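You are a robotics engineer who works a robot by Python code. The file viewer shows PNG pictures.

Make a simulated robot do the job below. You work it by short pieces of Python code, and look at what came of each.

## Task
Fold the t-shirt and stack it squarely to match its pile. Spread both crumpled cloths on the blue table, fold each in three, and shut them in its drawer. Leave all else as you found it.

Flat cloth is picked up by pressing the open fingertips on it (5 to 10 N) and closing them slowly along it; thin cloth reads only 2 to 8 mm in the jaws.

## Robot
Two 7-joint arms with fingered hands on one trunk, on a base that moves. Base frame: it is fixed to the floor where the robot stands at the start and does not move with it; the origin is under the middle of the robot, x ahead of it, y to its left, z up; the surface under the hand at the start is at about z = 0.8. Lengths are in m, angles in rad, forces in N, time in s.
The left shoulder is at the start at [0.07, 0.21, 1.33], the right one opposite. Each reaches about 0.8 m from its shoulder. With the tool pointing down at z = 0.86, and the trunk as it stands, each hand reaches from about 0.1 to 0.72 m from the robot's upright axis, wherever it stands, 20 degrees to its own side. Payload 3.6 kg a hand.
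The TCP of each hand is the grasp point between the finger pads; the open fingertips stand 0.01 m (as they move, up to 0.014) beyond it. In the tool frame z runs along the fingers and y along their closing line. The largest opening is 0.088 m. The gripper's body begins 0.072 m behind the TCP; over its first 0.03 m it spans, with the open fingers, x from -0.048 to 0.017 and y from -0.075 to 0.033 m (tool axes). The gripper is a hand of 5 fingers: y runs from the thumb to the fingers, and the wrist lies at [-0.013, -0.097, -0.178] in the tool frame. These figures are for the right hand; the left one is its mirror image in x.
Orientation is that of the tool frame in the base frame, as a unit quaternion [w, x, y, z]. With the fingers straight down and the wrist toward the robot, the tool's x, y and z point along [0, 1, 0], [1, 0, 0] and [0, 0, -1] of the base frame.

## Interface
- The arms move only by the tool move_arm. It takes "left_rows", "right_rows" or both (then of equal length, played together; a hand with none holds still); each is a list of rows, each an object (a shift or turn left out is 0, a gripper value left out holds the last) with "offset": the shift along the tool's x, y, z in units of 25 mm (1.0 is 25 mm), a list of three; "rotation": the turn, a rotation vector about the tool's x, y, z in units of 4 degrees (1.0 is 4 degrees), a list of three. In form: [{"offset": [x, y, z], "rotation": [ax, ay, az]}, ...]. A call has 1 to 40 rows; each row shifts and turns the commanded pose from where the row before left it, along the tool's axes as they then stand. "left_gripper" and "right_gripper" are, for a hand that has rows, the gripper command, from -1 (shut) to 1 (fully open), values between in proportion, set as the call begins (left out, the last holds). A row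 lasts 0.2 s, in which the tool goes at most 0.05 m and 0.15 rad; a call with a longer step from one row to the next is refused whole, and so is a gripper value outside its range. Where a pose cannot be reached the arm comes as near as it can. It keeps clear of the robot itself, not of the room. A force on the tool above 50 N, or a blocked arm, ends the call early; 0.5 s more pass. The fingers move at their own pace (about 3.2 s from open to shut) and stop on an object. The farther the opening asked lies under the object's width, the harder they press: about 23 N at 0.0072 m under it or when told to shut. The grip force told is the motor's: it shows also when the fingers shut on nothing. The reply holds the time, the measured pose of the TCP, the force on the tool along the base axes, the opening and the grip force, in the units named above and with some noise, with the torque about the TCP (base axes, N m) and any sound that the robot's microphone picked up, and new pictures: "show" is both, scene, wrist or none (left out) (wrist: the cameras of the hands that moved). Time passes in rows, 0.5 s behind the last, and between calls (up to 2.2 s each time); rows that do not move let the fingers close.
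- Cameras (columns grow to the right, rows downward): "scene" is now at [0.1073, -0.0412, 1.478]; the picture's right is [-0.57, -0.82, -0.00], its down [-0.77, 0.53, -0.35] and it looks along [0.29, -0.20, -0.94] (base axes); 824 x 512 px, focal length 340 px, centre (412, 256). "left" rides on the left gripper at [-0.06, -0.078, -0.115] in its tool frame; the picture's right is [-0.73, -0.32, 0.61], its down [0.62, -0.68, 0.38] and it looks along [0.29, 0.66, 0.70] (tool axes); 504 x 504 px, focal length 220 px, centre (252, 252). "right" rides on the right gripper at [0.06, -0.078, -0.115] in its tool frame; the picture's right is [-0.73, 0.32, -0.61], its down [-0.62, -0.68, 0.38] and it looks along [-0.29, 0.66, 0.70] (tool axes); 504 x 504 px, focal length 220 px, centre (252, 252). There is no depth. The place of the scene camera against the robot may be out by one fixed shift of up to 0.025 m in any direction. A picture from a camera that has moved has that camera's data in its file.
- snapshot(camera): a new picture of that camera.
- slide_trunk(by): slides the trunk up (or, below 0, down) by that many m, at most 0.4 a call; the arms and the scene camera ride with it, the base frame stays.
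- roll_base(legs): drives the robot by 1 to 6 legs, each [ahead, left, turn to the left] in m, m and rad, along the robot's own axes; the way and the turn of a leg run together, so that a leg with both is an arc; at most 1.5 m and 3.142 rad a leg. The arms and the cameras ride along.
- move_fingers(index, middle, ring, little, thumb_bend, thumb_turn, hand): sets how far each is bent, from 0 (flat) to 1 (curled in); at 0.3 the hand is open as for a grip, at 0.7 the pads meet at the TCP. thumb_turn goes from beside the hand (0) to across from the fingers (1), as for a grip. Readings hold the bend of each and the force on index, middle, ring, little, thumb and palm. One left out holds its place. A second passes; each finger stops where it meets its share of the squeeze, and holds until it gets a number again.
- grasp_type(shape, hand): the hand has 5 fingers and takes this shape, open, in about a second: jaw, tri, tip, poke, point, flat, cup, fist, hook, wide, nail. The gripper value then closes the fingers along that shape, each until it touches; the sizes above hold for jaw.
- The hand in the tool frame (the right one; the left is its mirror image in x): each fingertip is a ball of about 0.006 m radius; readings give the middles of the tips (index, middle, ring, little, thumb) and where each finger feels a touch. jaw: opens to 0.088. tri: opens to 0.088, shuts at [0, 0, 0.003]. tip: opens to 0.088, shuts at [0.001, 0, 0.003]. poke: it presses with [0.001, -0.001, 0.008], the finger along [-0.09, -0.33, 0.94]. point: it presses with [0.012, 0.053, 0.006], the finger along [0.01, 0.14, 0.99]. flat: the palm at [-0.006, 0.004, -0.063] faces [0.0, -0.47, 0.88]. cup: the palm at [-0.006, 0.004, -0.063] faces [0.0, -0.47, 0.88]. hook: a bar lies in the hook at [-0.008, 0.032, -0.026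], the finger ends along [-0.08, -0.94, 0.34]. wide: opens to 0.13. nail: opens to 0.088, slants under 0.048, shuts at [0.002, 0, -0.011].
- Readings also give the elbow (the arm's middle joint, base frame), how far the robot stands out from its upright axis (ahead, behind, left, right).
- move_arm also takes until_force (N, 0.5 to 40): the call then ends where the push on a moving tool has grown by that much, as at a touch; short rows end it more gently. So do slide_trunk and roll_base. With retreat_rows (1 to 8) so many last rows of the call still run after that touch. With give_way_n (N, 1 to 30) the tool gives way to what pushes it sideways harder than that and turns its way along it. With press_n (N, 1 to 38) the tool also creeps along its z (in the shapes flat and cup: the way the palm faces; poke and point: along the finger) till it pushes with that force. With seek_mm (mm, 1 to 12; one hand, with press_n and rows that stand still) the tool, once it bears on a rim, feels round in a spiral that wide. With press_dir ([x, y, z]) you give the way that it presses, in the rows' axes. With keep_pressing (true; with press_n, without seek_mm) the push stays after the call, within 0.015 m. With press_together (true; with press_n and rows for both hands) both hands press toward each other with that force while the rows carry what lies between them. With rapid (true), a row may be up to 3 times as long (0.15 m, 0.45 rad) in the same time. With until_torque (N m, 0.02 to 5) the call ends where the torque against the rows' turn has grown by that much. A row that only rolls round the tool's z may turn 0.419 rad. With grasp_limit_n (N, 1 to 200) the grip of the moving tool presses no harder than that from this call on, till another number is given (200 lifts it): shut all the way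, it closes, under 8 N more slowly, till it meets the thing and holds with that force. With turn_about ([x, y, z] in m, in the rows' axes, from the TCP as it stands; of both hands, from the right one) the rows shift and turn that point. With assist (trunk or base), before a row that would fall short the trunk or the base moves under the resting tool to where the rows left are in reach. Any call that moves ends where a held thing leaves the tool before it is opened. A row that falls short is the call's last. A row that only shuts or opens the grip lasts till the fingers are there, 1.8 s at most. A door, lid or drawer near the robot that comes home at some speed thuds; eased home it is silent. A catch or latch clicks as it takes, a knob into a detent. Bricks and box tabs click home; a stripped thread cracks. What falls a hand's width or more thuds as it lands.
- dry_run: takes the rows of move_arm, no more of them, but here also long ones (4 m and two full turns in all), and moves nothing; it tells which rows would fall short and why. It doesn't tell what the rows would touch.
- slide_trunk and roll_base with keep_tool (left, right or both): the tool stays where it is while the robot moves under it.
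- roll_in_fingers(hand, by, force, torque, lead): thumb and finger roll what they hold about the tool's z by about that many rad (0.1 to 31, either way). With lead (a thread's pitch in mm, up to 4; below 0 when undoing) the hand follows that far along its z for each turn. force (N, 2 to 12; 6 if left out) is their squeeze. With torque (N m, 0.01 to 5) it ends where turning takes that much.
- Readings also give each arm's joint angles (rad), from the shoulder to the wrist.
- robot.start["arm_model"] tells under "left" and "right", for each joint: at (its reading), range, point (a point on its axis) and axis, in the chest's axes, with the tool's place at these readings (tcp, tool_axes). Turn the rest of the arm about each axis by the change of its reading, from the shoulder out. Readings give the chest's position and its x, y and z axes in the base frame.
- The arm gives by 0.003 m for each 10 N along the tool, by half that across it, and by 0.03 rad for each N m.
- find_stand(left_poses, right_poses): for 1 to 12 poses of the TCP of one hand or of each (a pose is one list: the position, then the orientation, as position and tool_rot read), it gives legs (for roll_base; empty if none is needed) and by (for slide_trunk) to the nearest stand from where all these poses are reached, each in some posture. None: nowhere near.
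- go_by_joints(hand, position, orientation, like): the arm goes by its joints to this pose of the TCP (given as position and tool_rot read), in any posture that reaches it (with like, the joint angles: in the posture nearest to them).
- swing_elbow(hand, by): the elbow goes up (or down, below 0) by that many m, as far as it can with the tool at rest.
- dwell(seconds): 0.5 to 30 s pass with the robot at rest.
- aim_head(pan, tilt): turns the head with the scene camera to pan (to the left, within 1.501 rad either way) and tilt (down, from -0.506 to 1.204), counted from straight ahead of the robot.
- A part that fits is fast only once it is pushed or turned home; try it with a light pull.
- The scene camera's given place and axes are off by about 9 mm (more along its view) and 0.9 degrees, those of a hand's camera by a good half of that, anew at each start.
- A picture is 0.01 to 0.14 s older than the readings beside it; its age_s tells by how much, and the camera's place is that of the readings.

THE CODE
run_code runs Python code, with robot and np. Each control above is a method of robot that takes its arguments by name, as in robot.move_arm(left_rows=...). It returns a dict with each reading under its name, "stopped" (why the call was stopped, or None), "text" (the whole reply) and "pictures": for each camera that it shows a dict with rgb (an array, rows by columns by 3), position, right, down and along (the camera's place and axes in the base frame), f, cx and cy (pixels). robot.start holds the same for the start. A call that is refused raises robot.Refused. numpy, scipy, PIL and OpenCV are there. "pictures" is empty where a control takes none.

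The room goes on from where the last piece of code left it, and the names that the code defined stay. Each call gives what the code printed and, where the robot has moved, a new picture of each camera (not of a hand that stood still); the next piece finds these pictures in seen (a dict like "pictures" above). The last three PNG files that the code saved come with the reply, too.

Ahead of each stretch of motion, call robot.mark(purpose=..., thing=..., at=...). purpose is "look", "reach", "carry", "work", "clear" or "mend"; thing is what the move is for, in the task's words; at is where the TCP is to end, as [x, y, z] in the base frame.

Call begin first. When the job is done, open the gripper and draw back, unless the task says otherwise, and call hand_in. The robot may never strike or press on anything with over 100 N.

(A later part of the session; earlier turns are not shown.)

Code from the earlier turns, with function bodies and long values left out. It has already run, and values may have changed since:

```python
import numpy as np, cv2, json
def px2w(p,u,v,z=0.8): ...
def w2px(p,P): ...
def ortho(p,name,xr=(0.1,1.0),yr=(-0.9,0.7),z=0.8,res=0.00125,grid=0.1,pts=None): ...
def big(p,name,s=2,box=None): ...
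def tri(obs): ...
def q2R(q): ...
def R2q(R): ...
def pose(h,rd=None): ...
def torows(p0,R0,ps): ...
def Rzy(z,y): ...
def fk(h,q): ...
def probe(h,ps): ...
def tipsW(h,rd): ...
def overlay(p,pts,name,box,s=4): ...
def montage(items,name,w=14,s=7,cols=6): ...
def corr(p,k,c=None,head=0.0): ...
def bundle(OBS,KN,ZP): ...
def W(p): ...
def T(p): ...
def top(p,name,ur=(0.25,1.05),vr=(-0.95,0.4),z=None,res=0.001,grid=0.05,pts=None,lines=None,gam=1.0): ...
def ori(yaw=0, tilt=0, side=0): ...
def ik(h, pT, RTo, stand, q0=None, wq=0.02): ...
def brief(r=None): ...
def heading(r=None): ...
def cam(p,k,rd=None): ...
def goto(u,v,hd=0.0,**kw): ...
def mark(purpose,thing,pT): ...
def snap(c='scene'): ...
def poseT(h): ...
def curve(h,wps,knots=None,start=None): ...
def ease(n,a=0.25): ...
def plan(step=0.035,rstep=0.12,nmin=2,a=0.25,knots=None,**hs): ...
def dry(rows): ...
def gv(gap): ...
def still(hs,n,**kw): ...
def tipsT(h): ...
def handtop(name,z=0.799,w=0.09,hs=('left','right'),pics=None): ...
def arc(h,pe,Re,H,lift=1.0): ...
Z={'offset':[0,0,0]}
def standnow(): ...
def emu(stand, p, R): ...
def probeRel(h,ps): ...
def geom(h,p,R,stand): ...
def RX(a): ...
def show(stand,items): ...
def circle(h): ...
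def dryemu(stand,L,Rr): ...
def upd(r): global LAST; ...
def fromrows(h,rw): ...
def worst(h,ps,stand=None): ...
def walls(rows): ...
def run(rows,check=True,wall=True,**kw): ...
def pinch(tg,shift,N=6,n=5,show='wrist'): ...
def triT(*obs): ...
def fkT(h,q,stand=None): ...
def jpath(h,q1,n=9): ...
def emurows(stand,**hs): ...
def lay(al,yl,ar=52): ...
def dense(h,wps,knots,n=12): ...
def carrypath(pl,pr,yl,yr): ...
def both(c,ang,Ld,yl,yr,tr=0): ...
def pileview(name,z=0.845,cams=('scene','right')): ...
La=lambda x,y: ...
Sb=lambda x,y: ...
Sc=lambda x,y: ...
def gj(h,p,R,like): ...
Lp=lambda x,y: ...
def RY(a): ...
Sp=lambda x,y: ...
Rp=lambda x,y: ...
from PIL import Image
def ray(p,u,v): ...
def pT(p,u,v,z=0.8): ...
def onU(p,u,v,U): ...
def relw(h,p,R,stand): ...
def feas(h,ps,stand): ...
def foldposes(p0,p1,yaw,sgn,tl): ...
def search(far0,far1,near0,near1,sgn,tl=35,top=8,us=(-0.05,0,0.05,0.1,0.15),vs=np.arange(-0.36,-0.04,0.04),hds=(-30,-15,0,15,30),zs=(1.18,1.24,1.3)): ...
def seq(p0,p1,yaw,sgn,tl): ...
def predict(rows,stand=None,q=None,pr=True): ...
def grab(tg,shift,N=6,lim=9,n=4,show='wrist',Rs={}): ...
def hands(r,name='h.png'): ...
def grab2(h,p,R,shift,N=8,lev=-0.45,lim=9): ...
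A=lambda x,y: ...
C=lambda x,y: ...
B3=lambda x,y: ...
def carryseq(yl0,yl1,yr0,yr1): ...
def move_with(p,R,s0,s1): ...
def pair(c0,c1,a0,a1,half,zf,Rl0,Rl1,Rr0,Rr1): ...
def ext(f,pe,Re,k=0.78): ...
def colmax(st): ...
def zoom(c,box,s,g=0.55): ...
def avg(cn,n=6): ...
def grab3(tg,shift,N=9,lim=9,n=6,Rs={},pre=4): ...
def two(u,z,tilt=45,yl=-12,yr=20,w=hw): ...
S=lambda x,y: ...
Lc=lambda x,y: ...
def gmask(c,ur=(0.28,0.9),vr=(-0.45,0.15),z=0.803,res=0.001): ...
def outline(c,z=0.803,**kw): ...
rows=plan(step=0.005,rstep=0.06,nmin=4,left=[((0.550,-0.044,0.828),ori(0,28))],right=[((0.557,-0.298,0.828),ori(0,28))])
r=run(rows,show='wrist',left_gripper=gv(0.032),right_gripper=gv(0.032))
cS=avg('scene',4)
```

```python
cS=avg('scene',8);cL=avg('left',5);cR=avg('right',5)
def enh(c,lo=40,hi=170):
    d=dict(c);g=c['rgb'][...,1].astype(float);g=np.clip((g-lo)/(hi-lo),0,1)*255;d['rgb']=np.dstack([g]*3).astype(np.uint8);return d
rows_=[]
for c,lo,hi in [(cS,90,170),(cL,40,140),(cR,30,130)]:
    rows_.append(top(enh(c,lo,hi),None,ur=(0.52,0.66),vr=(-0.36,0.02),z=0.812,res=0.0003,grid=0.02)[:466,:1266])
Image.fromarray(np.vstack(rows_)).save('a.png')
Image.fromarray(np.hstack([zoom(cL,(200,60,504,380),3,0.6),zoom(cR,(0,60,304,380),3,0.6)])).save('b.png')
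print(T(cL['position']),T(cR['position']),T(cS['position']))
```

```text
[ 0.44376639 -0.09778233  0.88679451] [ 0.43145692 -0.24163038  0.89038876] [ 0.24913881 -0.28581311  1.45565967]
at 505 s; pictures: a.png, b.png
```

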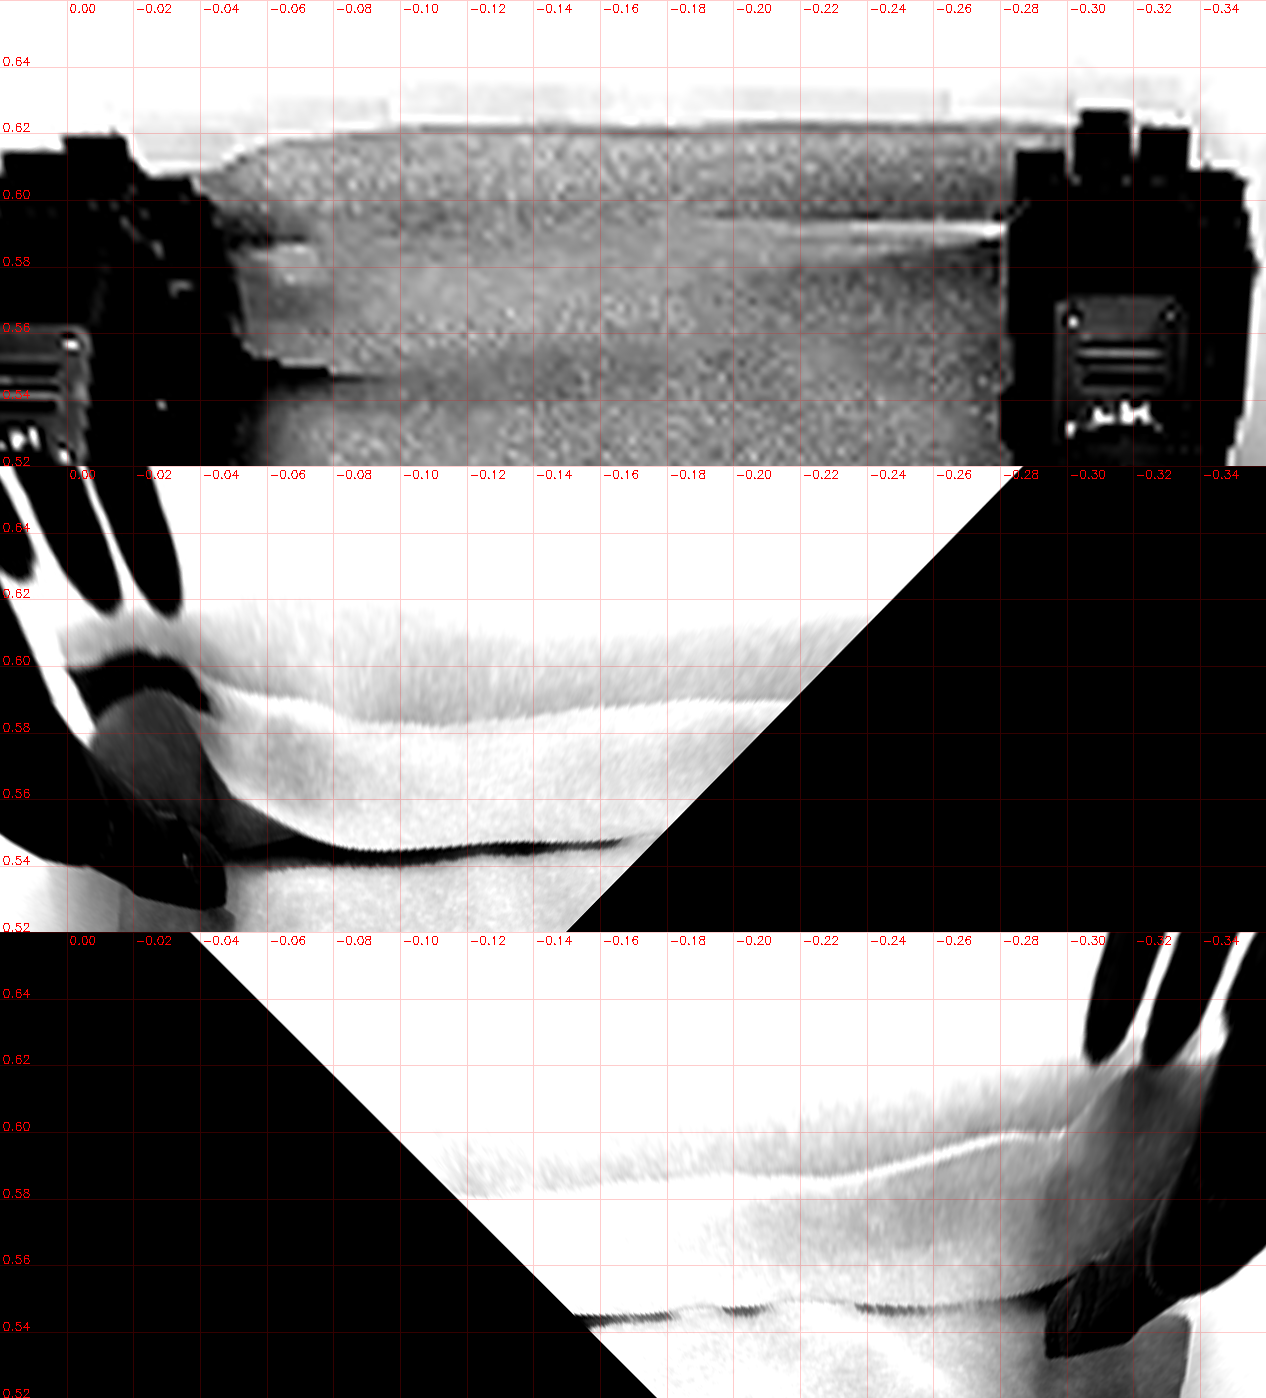

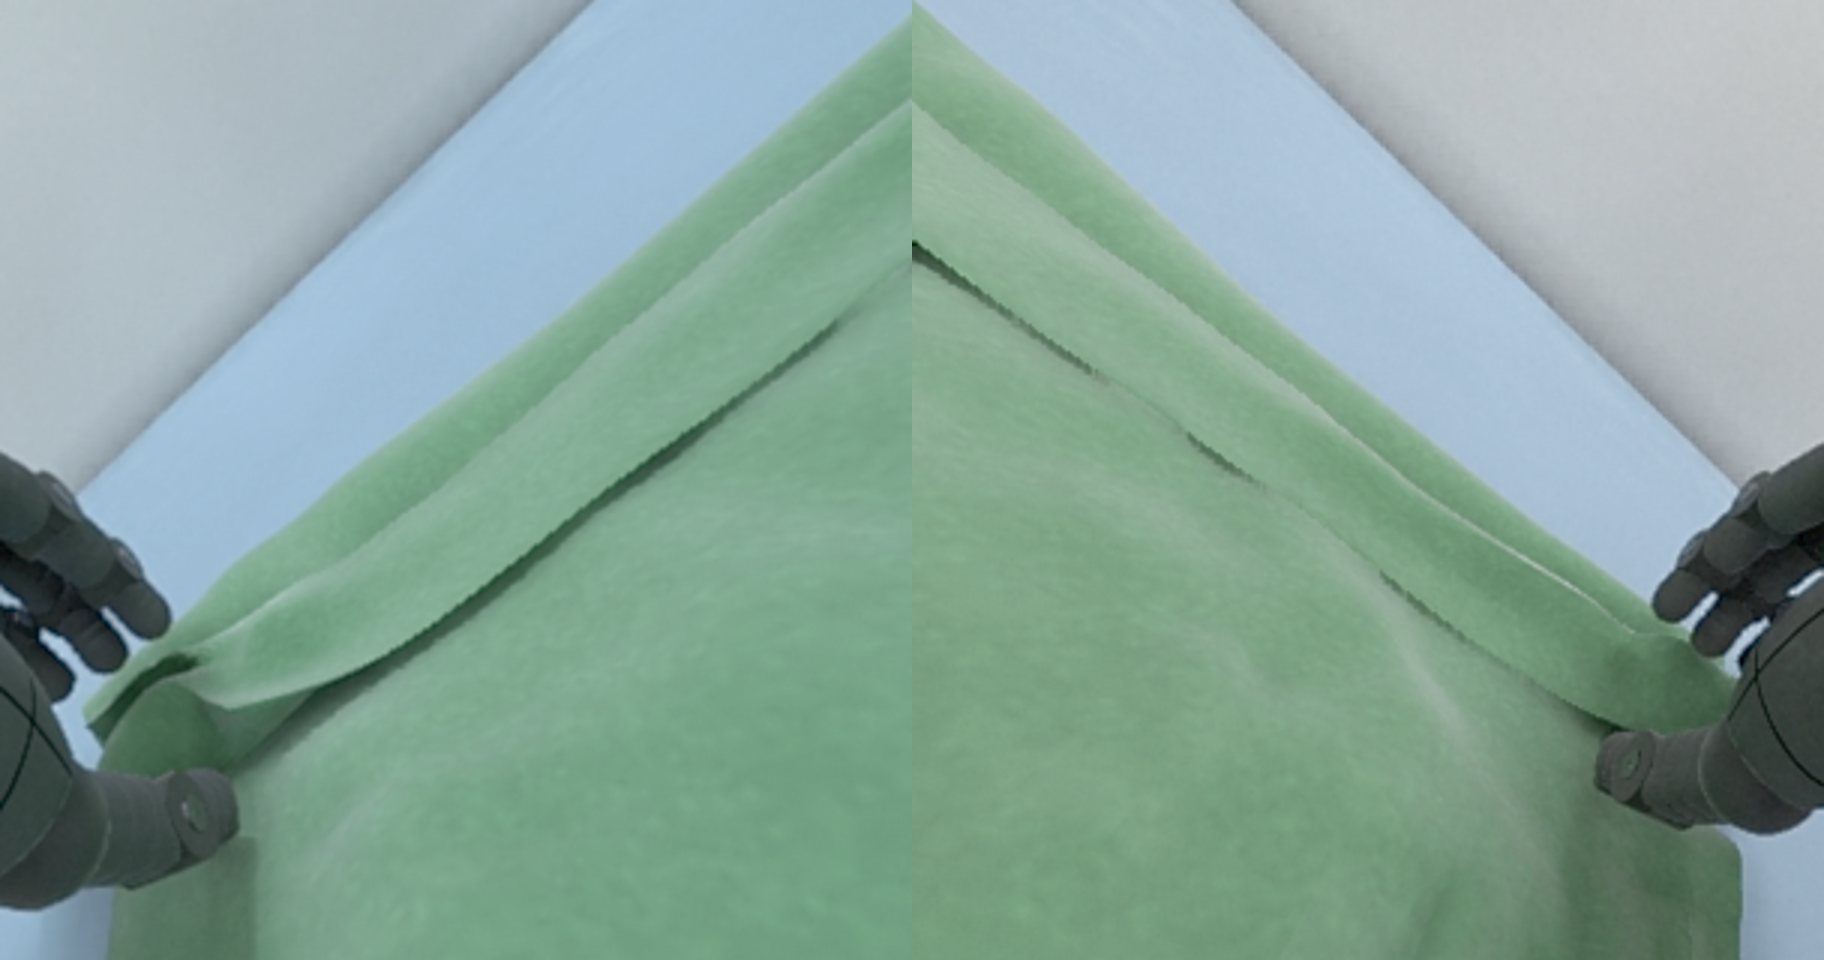

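```python
def at_tip(h,tip,R,gap=0.040,which='index'):
    sg=-1 if h=='left' else 1
    off={'index':[0.005*sg,gap/2+0.006,0.0035],'thumb':[0,-gap/2-0.0065,0.0025]}[which]
    return np.array(tip)-R.apply(off)
RLs=ori(-12,-14); RRs=ori(12,-14)
def sweep_wps(h,R,v0,v1,u0,u1,z=0.812):
    return [(at_tip(h,(u0-0.004,v0,0.846),R),R),(at_tip(h,(u0,v0,z),R),R)],[(at_tip(h,(u1,v1,z-0.0005),R),R)]
La,Lb=sweep_wps('left',RLs,-0.088,-0.052,0.604,0.478); Ra,Rb=sweep_wps('right',RRs,-0.255,-0.29,0.608,0.484)
La=[((0.553,-0.05,0.85),ori(-3,17))]+La; Ra=[((0.56,-0.292,0.85),ori(3,17))]+Ra
rows=plan(step=0.02,rstep=0.11,knots=[0.25,0.72,1.0],left=La,right=Ra); dry(rows);walls(rows);predict(rows)
full=plan(step=0.03,rstep=0.13,left=La+Lb,right=Ra+Rb); dry(full);walls(full);predict(full)
print(La,Lb)
```

```text
dry n=14: every row is in reach
   left {'elbow': (-0.28, 0.18), 'v': (np.float64(-0.152), np.float64(0.031)), 'umax': np.float64(0.648), 'bodyz': np.float64(0.868)}
   right {'elbow': (-0.59, -0.21), 'v': (np.float64(-0.373), np.float64(-0.191)), 'umax': np.float64(0.652), 'bodyz': np.float64(0.868)}
left elbow v 0.12 0.17 z 1.08 1.13 end [0.32 0.12 1.11] [ 0.66  0.76 -1.18  1.57  0.67 -0.97  0.68]
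right elbow v -0.57 -0.51 z 1.01 1.06 end [ 0.35 -0.51  1.05] [ 0.61  0.16 -1.07  1.32  0.32 -1.23  0.78]
dry n=18: every row is in reach
   left {'elbow': (-0.28, 0.19), 'v': (np.float64(-0.152), np.float64(0.041)), 'umax': np.float64(0.648), 'bodyz': np.float64(0.869)}
   right {'elbow': (-0.6, -0.2), 'v': (np.float64(-0.383), np.float64(-0.191)), 'umax': np.float64(0.651), 'bodyz': np.float64(0.868)}
left elbow v 0.12 0.19 z 1.08 1.14 end [0.24 0.19 1.14] [ 0.4   1.07 -1.19  1.99  0.45 -0.92  0.93]
right elbow v -0.59 -0.51 z 1.01 1.06 end [ 0.29 -0.59  1.04] [ 0.41  0.41 -1.2   1.83  0.19 -1.37  1.01]
[((0.553, -0.05, 0.85), Rotation.from_matrix(array([[ 5.23359562e-02,  9.54994174e-01,  2.91971019e-01],
                            [ 9.98629535e-01, -5.00491239e-02, -1.53015527e-02],
                            [ 2.77555756e-17,  2.92371705e-01, -9.56304756e-01]]))), (array([ 0.57719138, -0.07804017,  0.855686  ]), Rotation.from_matrix(array([[ 0.20791169,  0.94909244, -0.23663532],
                            [ 0.9781476 , -0.20173583,  0.05029839],
                            [ 0.        , -0.2419219 , -0.97029573]]))), (array([ 0.58119138, -0.07804017,  0.821686  ]), Rotation.from_matrix(array([[ 0.20791169,  0.94909244, -0.23663532],
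                            [ 0.9781476 , -0.20173583,  0.05029839],
                            [ 0.        , -0.2419219 , -0.97029573]])))] [(array([ 0.45519138, -0.04204017,  0.821186  ]), Rotation.from_matrix(array([[ 0.20791169,  0.94909244, -0.23663532],
                            [ 0.9781476 , -0.20173583,  0.05029839],
                            [ 0.        , -0.2419219 , -0.97029573]])))]
at 505 s; pictures: scene
```

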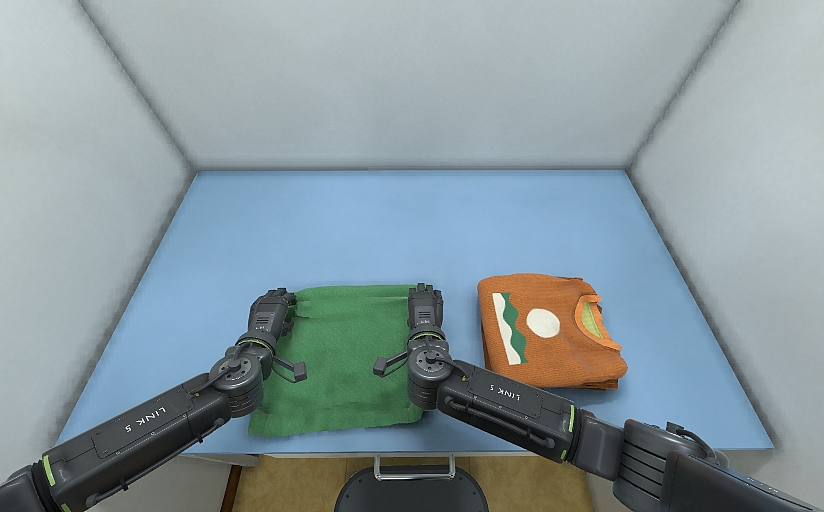

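```python
mark('mend','green cloth, turned-back hem',(0.455,-0.042,0.821))
r=run(rows,show='wrist',left_gripper=gv(0.041),right_gripper=gv(0.041)); hands(r)
print(tipsT('left').round(4));print(tipsT('right').round(4))
```

```text
dry n=14: every row is in reach
   left {'elbow': (-0.28, 0.18), 'v': (np.float64(-0.152), np.float64(0.031)), 'umax': np.float64(0.648), 'bodyz': np.float64(0.868)}
   right {'elbow': (-0.59, -0.21), 'v': (np.float64(-0.373), np.float64(-0.191)), 'umax': np.float64(0.652), 'bodyz': np.float64(0.868)}
t=508.1 stopped=None
 left T=[ 0.5821 -0.0779  0.8223] z=[-0.23  0.04 -0.97] y=[ 0.95 -0.2  -0.24] F=[-0.1, 0.8, 0.3] gap=0.0396 gf=0.0 ff=[0.1, 0.0, 0.0, 0.1, 0.0, 0.0] elbowT=[0.32 0.12 1.12] q=[0.661, 0.77, -1.192, 1.587, 0.675, -0.956, 0.684]
 right T=[ 0.5848 -0.2651  0.8218] z=[-0.23 -0.05 -0.97] y=[ 0.95  0.2  -0.24] F=[0.7, 1.1, 1.9] gap=0.0398 gf=0.1 ff=[0.1, 0.0, 0.0, 0.0, 0.0, 0.0] elbowT=[ 0.37 -0.52  1.07] q=[0.679, 0.19, -1.196, 1.337, 0.382, -1.213, 0.883]
 chestT=[ 0.098 -0.282  1.298] head=0.003 odo=[0.1191, -0.2761, 0.089]
 EXTRA: left joints allow a turn about the tool's z of: [1.571, -0.698] | right joints allow a turn about the tool's z of: [0.349, -1.571] | stops so far: 2
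[[ 0.6061 -0.088   0.8127]
 [ 0.6088 -0.0745  0.8131]
 [ 0.6123 -0.0612  0.8151]
 [ 0.6194 -0.0489  0.8254]
 [ 0.5558 -0.0724  0.8262]]
[[ 0.6083 -0.255   0.812 ]
 [ 0.6114 -0.2691  0.8122]
 [ 0.6154 -0.2828  0.8164]
 [ 0.6217 -0.2942  0.8254]
 [ 0.5582 -0.2707  0.8264]]
at 508 s; pictures: scene, right, left, h.png
```

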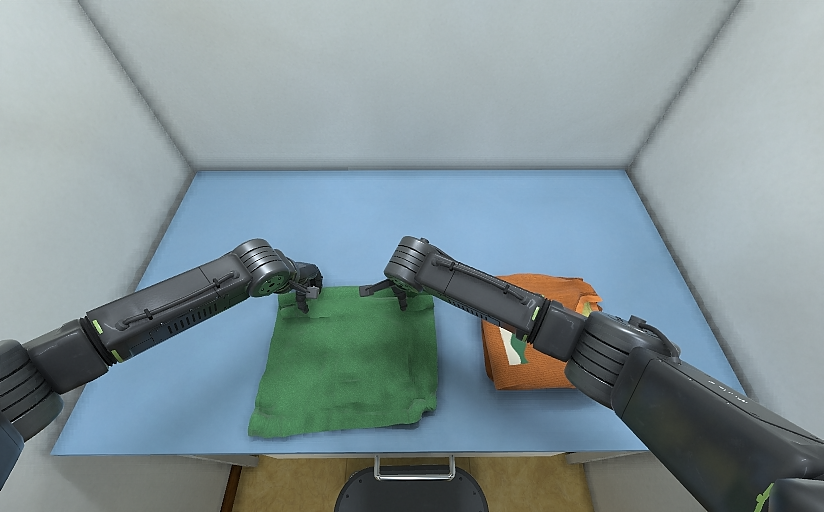

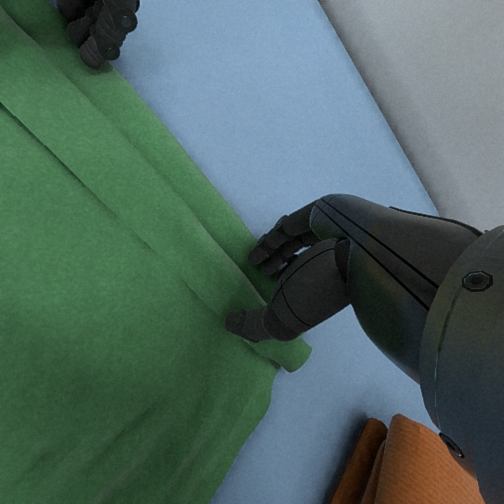

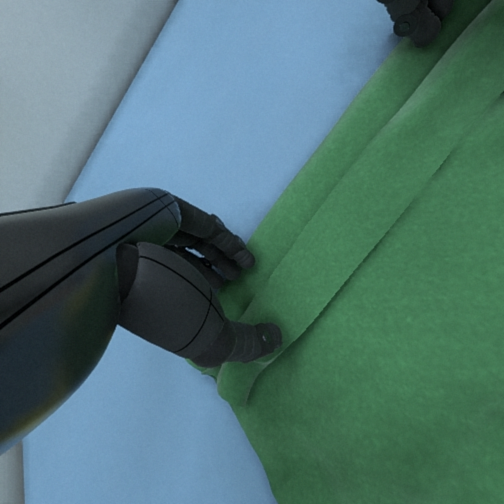

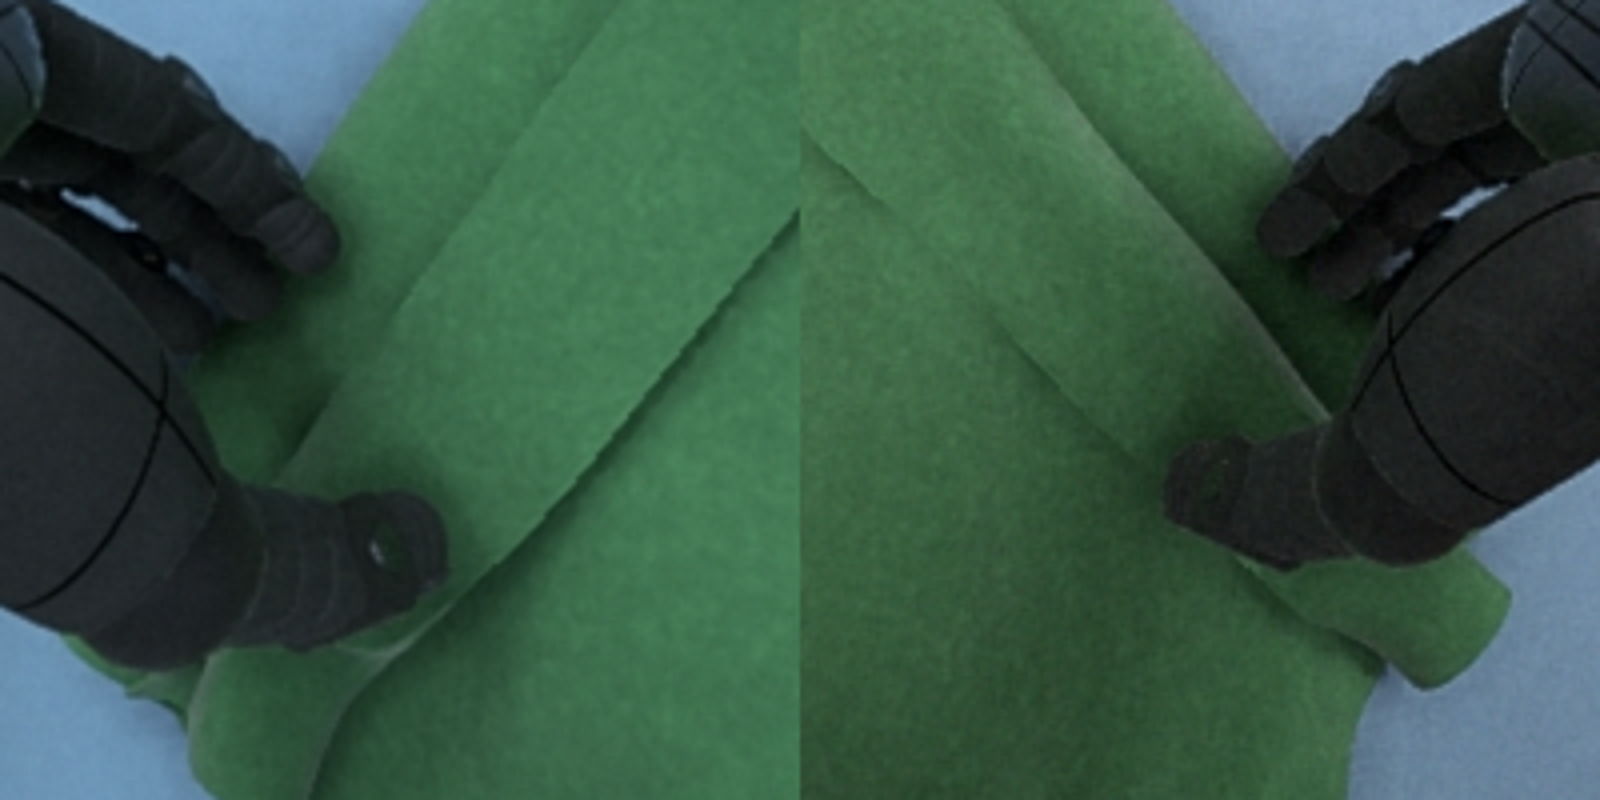

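```python
pl,_=poseT('left');pr,_=poseT('right')
dl=np.array([-0.126,0.036,-0.0012]); dr=np.array([-0.124,-0.035,-0.0006])
rows=plan(step=0.009,left=[(pl+dl*0.55+[0,0,-0.0005],RLs)],right=[(pr+dr*0.55,RRs)])
r=run(rows,show='wrist'); hands(r)
print(tipsT('left').round(4));print(tipsT('right').round(4))
```

```text
dry n=11: every row is in reach
   left {'elbow': (-0.27, 0.17), 'v': (np.float64(-0.15), np.float64(0.025)), 'umax': np.float64(0.647), 'bodyz': np.float64(0.9)}
   right {'elbow': (-0.58, -0.21), 'v': (np.float64(-0.368), np.float64(-0.192)), 'umax': np.float64(0.649), 'bodyz': np.float64(0.901)}
t=510.9 stopped=None
 left T=[ 0.5129 -0.0582  0.8205] z=[-0.24  0.05 -0.97] y=[ 0.95 -0.2  -0.24] F=[-0.1, 1.0, -0.7] gap=0.0398 gf=0.0 ff=[0.1, 0.1, 0.0, 0.0, 0.0, 0.0] elbowT=[0.28 0.16 1.13] q=[0.543, 0.939, -1.211, 1.824, 0.567, -0.949, 0.824]
 right T=[ 0.5173 -0.2846  0.8216] z=[-0.23 -0.05 -0.97] y=[ 0.95  0.2  -0.24] F=[1.5, 1.0, 1.8] gap=0.0398 gf=0.1 ff=[0.0, 0.0, 0.0, 0.1, 0.0, 0.0] elbowT=[ 0.33 -0.57  1.05] q=[0.552, 0.328, -1.22, 1.637, 0.291, -1.311, 0.981]
 chestT=[ 0.098 -0.282  1.298] head=0.003 odo=[0.1191, -0.2761, 0.089]
 EXTRA: left joints allow a turn about the tool's z of: [2.094, -0.698] | right joints allow a turn about the tool's z of: [0.175, -2.094] | stops so far: 2
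[[ 0.5368 -0.0683  0.8106]
 [ 0.5395 -0.0548  0.8111]
 [ 0.543  -0.0415  0.8132]
 [ 0.5502 -0.0292  0.8236]
 [ 0.4866 -0.0529  0.8246]]
[[ 0.5406 -0.2744  0.8117]
 [ 0.5439 -0.2885  0.812 ]
 [ 0.548  -0.3021  0.8162]
 [ 0.5544 -0.3134  0.8252]
 [ 0.4908 -0.2904  0.8263]]
at 511 s; pictures: scene, right, left, h.png
```

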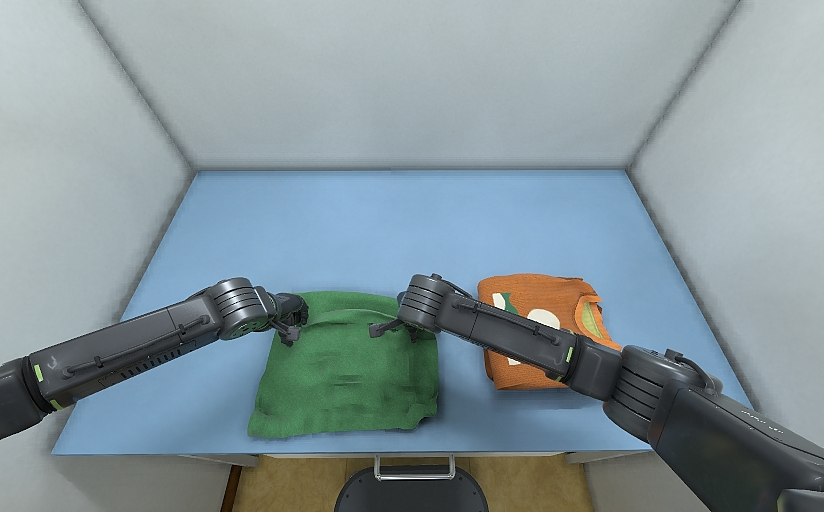

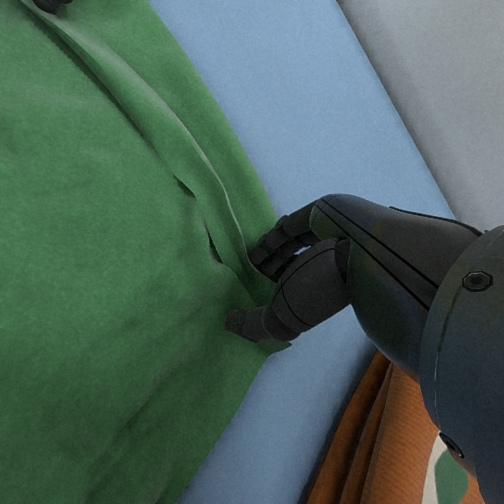

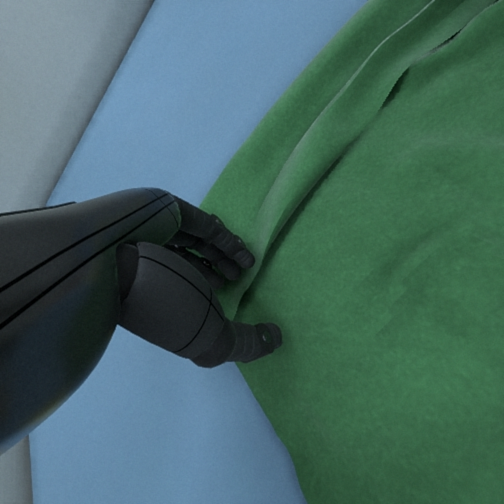

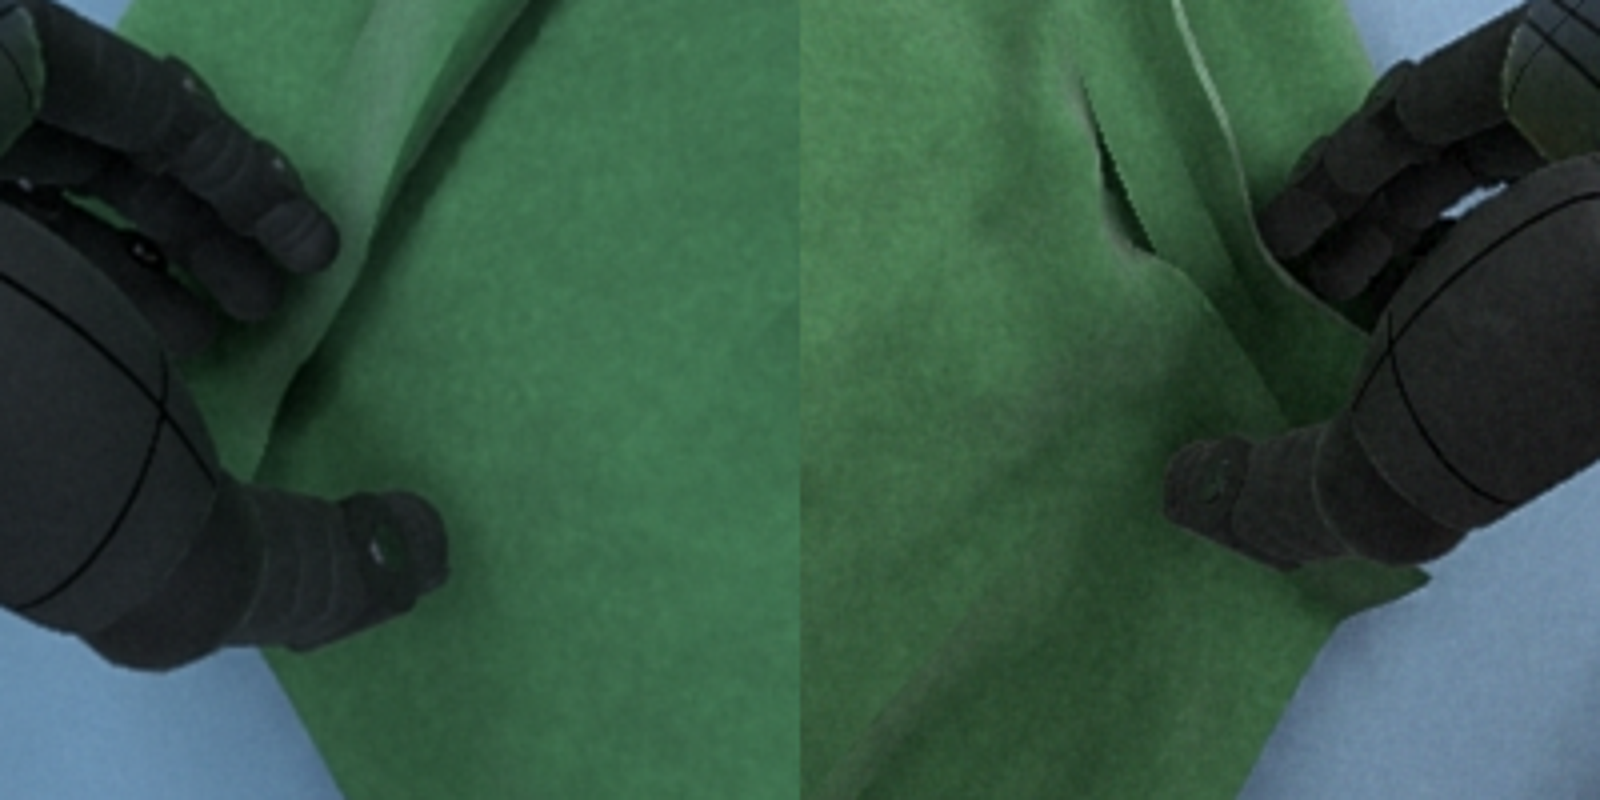

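```python
cS=avg('scene',8);cL=avg('left',5);cR=avg('right',5)
rows_=[]
for c,lo,hi in [(cS,70,170),(cL,40,150),(cR,30,140)]:
    rows_.append(top(enh(c,lo,hi),None,ur=(0.47,0.63),vr=(-0.37,0.02),z=0.809,res=0.0003,grid=0.02)[:533,:1299])
Image.fromarray(np.vstack(rows_)).save('a.png')
Image.fromarray(np.hstack([zoom(cL,(170,0,504,400),3,0.6),zoom(cR,(0,0,334,400),3,0.6)])).save('b.png')
top(cS,'c.png',ur=(0.28,0.70),vr=(-0.42,0.1),z=0.806,res=0.0006,grid=0.05,gam=0.7)
```

```text
at 511 s; pictures: a.png, c.png
```

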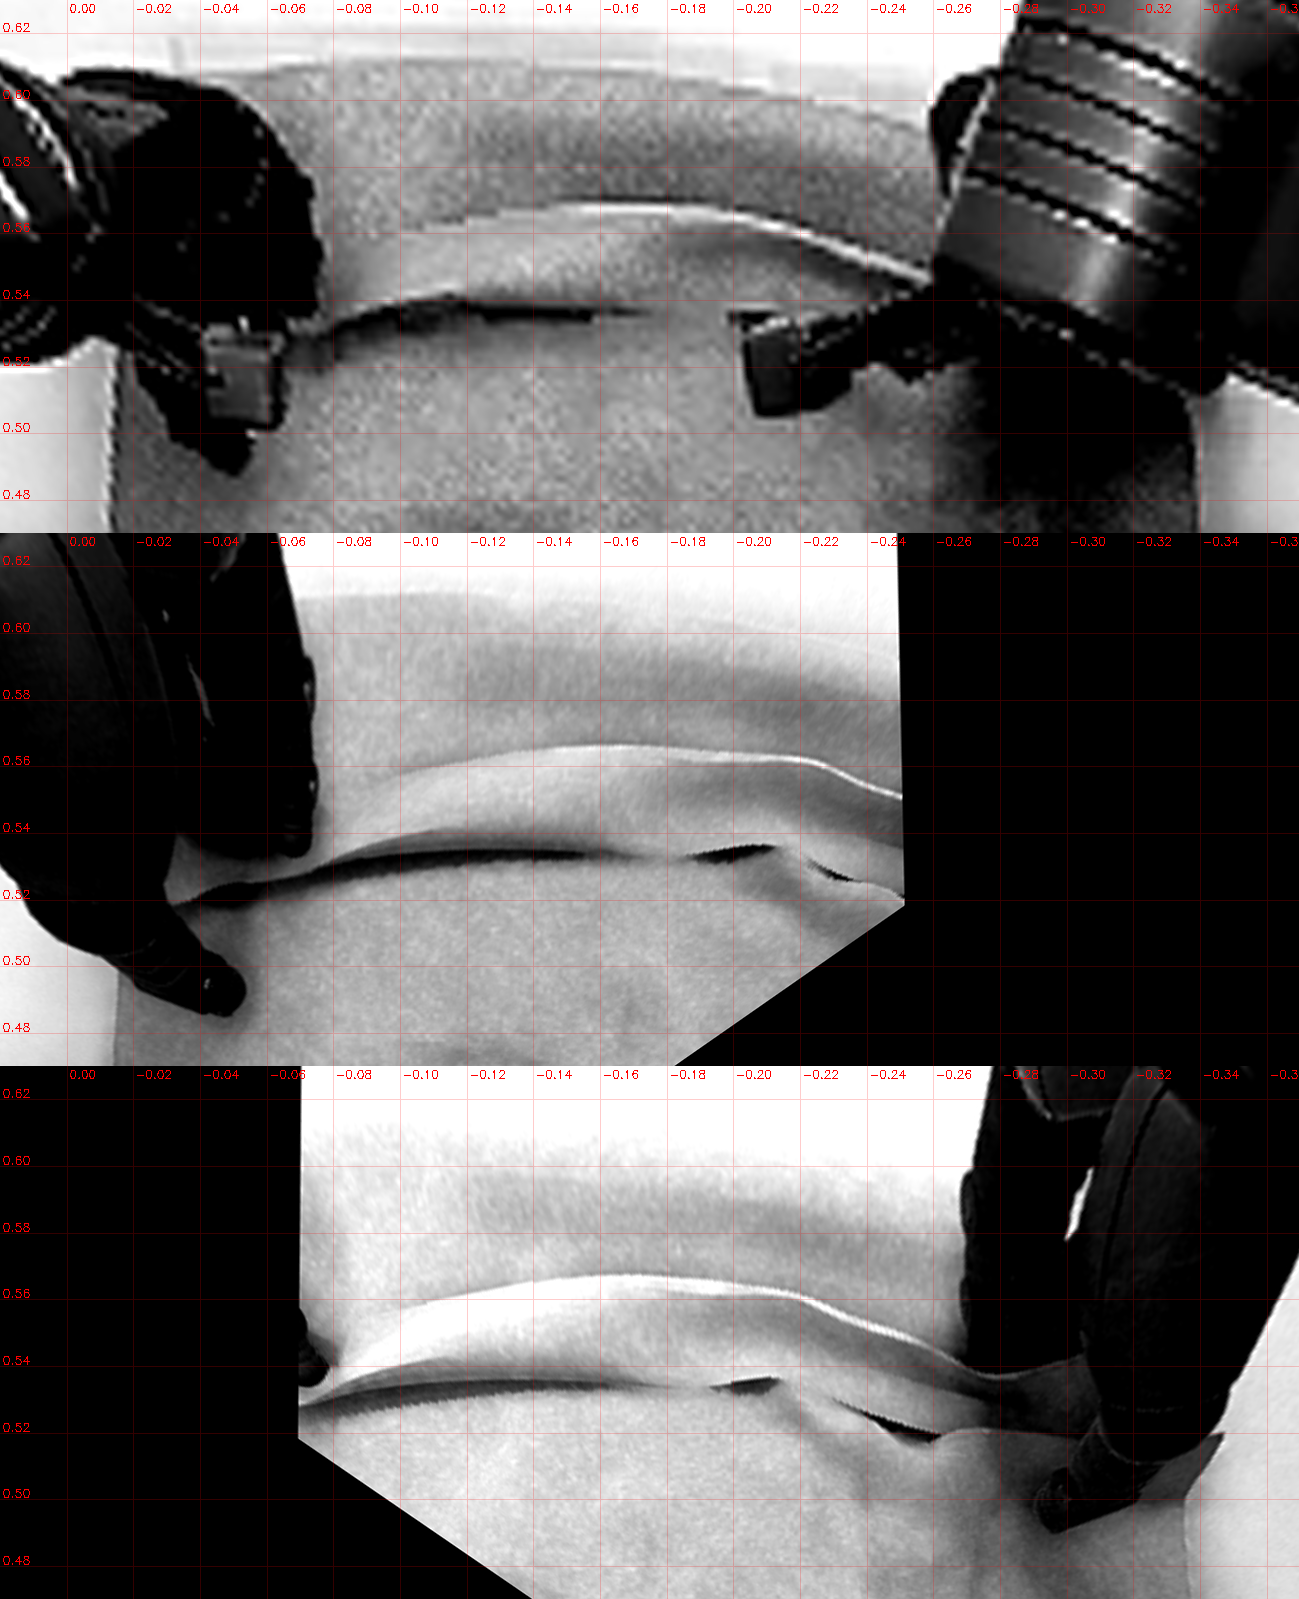

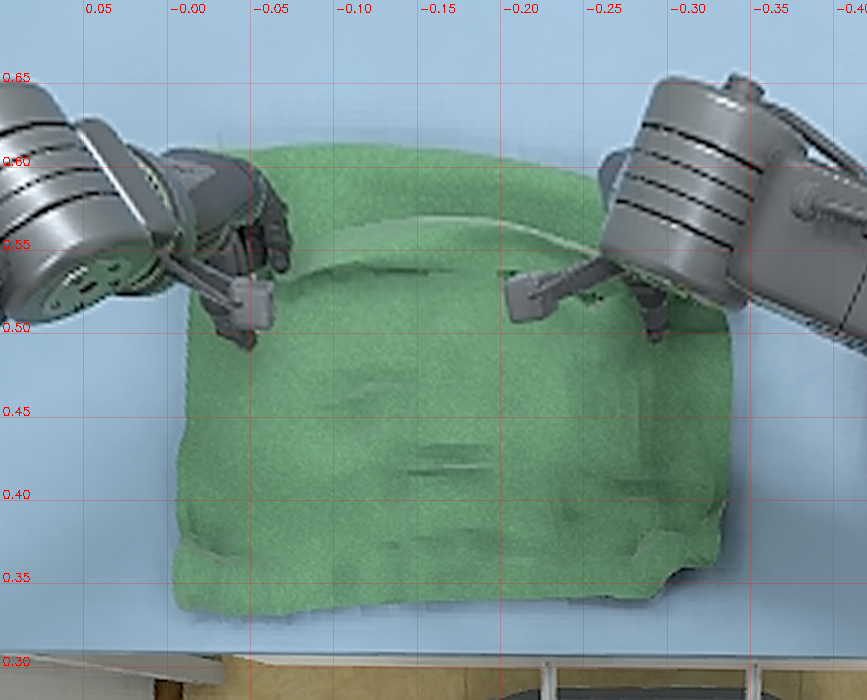

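```python
mark('mend','green cloth, take the turned-back hem',(0.524,-0.06,0.817))
pl,Rl=poseT('left');pr,Rr_=poseT('right')
yl=Rl.apply([0,1,0]); yr=Rr_.apply([0,1,0]); yh=np.array([yr[0],yr[1],0]);yh/=np.linalg.norm(yh)
n=6
rl=torows(pl,Rl,[(pl+yl*0.011*(i+1)/n,Rl) for i in range(n)])+[Z]*3
rr=torows(pr,Rr_,[(pr-yh*0.011*((i+1)/n)**1.2+np.array([0,0,0.010])*(i+1)/n,Rr_) for i in range(n)])+[Z]*3
r=run({'left_rows':rl,'right_rows':rr},check=False,wall=False,left_gripper=-1,grasp_limit_n=9,show='wrist'); hands(r)
print(tipsT('left').round(4));print(tipsT('right').round(4))
```

```text
left {'elbow': (-0.27, 0.16), 'v': (np.float64(-0.134), np.float64(0.024)), 'umax': np.float64(0.59), 'bodyz': np.float64(0.897)}
   right {'elbow': (-0.58, -0.21), 'v': (np.float64(-0.37), np.float64(-0.211)), 'umax': np.float64(0.583), 'bodyz': np.float64(0.903)}
t=513.2 stopped=None
 left T=[ 0.523  -0.0604  0.8179] z=[-0.24  0.05 -0.97] y=[ 0.95 -0.2  -0.25] F=[-0.9, 0.7, 0.0] gap=0.0000 gf=9.0 ff=[0.0, 0.0, 0.1, 0.0, 0.1, 0.1] elbowT=[0.28 0.15 1.13] q=[0.559, 0.911, -1.21, 1.782, 0.585, -0.946, 0.801]
 right T=[ 0.5067 -0.2872  0.8313] z=[-0.23 -0.05 -0.97] y=[ 0.95  0.2  -0.24] F=[0.9, 1.2, 1.0] gap=0.0398 gf=0.0 ff=[0.0, 0.0, 0.1, 0.0, 0.0, 0.0] elbowT=[ 0.33 -0.57  1.05] q=[0.541, 0.351, -1.218, 1.707, 0.286, -1.353, 0.995]
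 chestT=[ 0.098 -0.282  1.298] head=0.003 odo=[0.1191, -0.2761, 0.089]
 EXTRA: left joints allow a turn about the tool's z of: [1.92, -0.698] | right joints allow a turn about the tool's z of: [0.175, -2.269] | stops so far: 2
[[ 0.5219 -0.0669  0.8148]
 [ 0.5241 -0.0517  0.8134]
 [ 0.5267 -0.0365  0.8178]
 [ 0.533  -0.0271  0.8273]
 [ 0.5199 -0.0596  0.8162]]
[[ 0.53   -0.2769  0.8214]
 [ 0.5333 -0.291   0.8217]
 [ 0.5374 -0.3046  0.8259]
 [ 0.5438 -0.3159  0.8349]
 [ 0.4801 -0.293   0.836 ]]
at 514 s; pictures: scene, right, left, h.png
```

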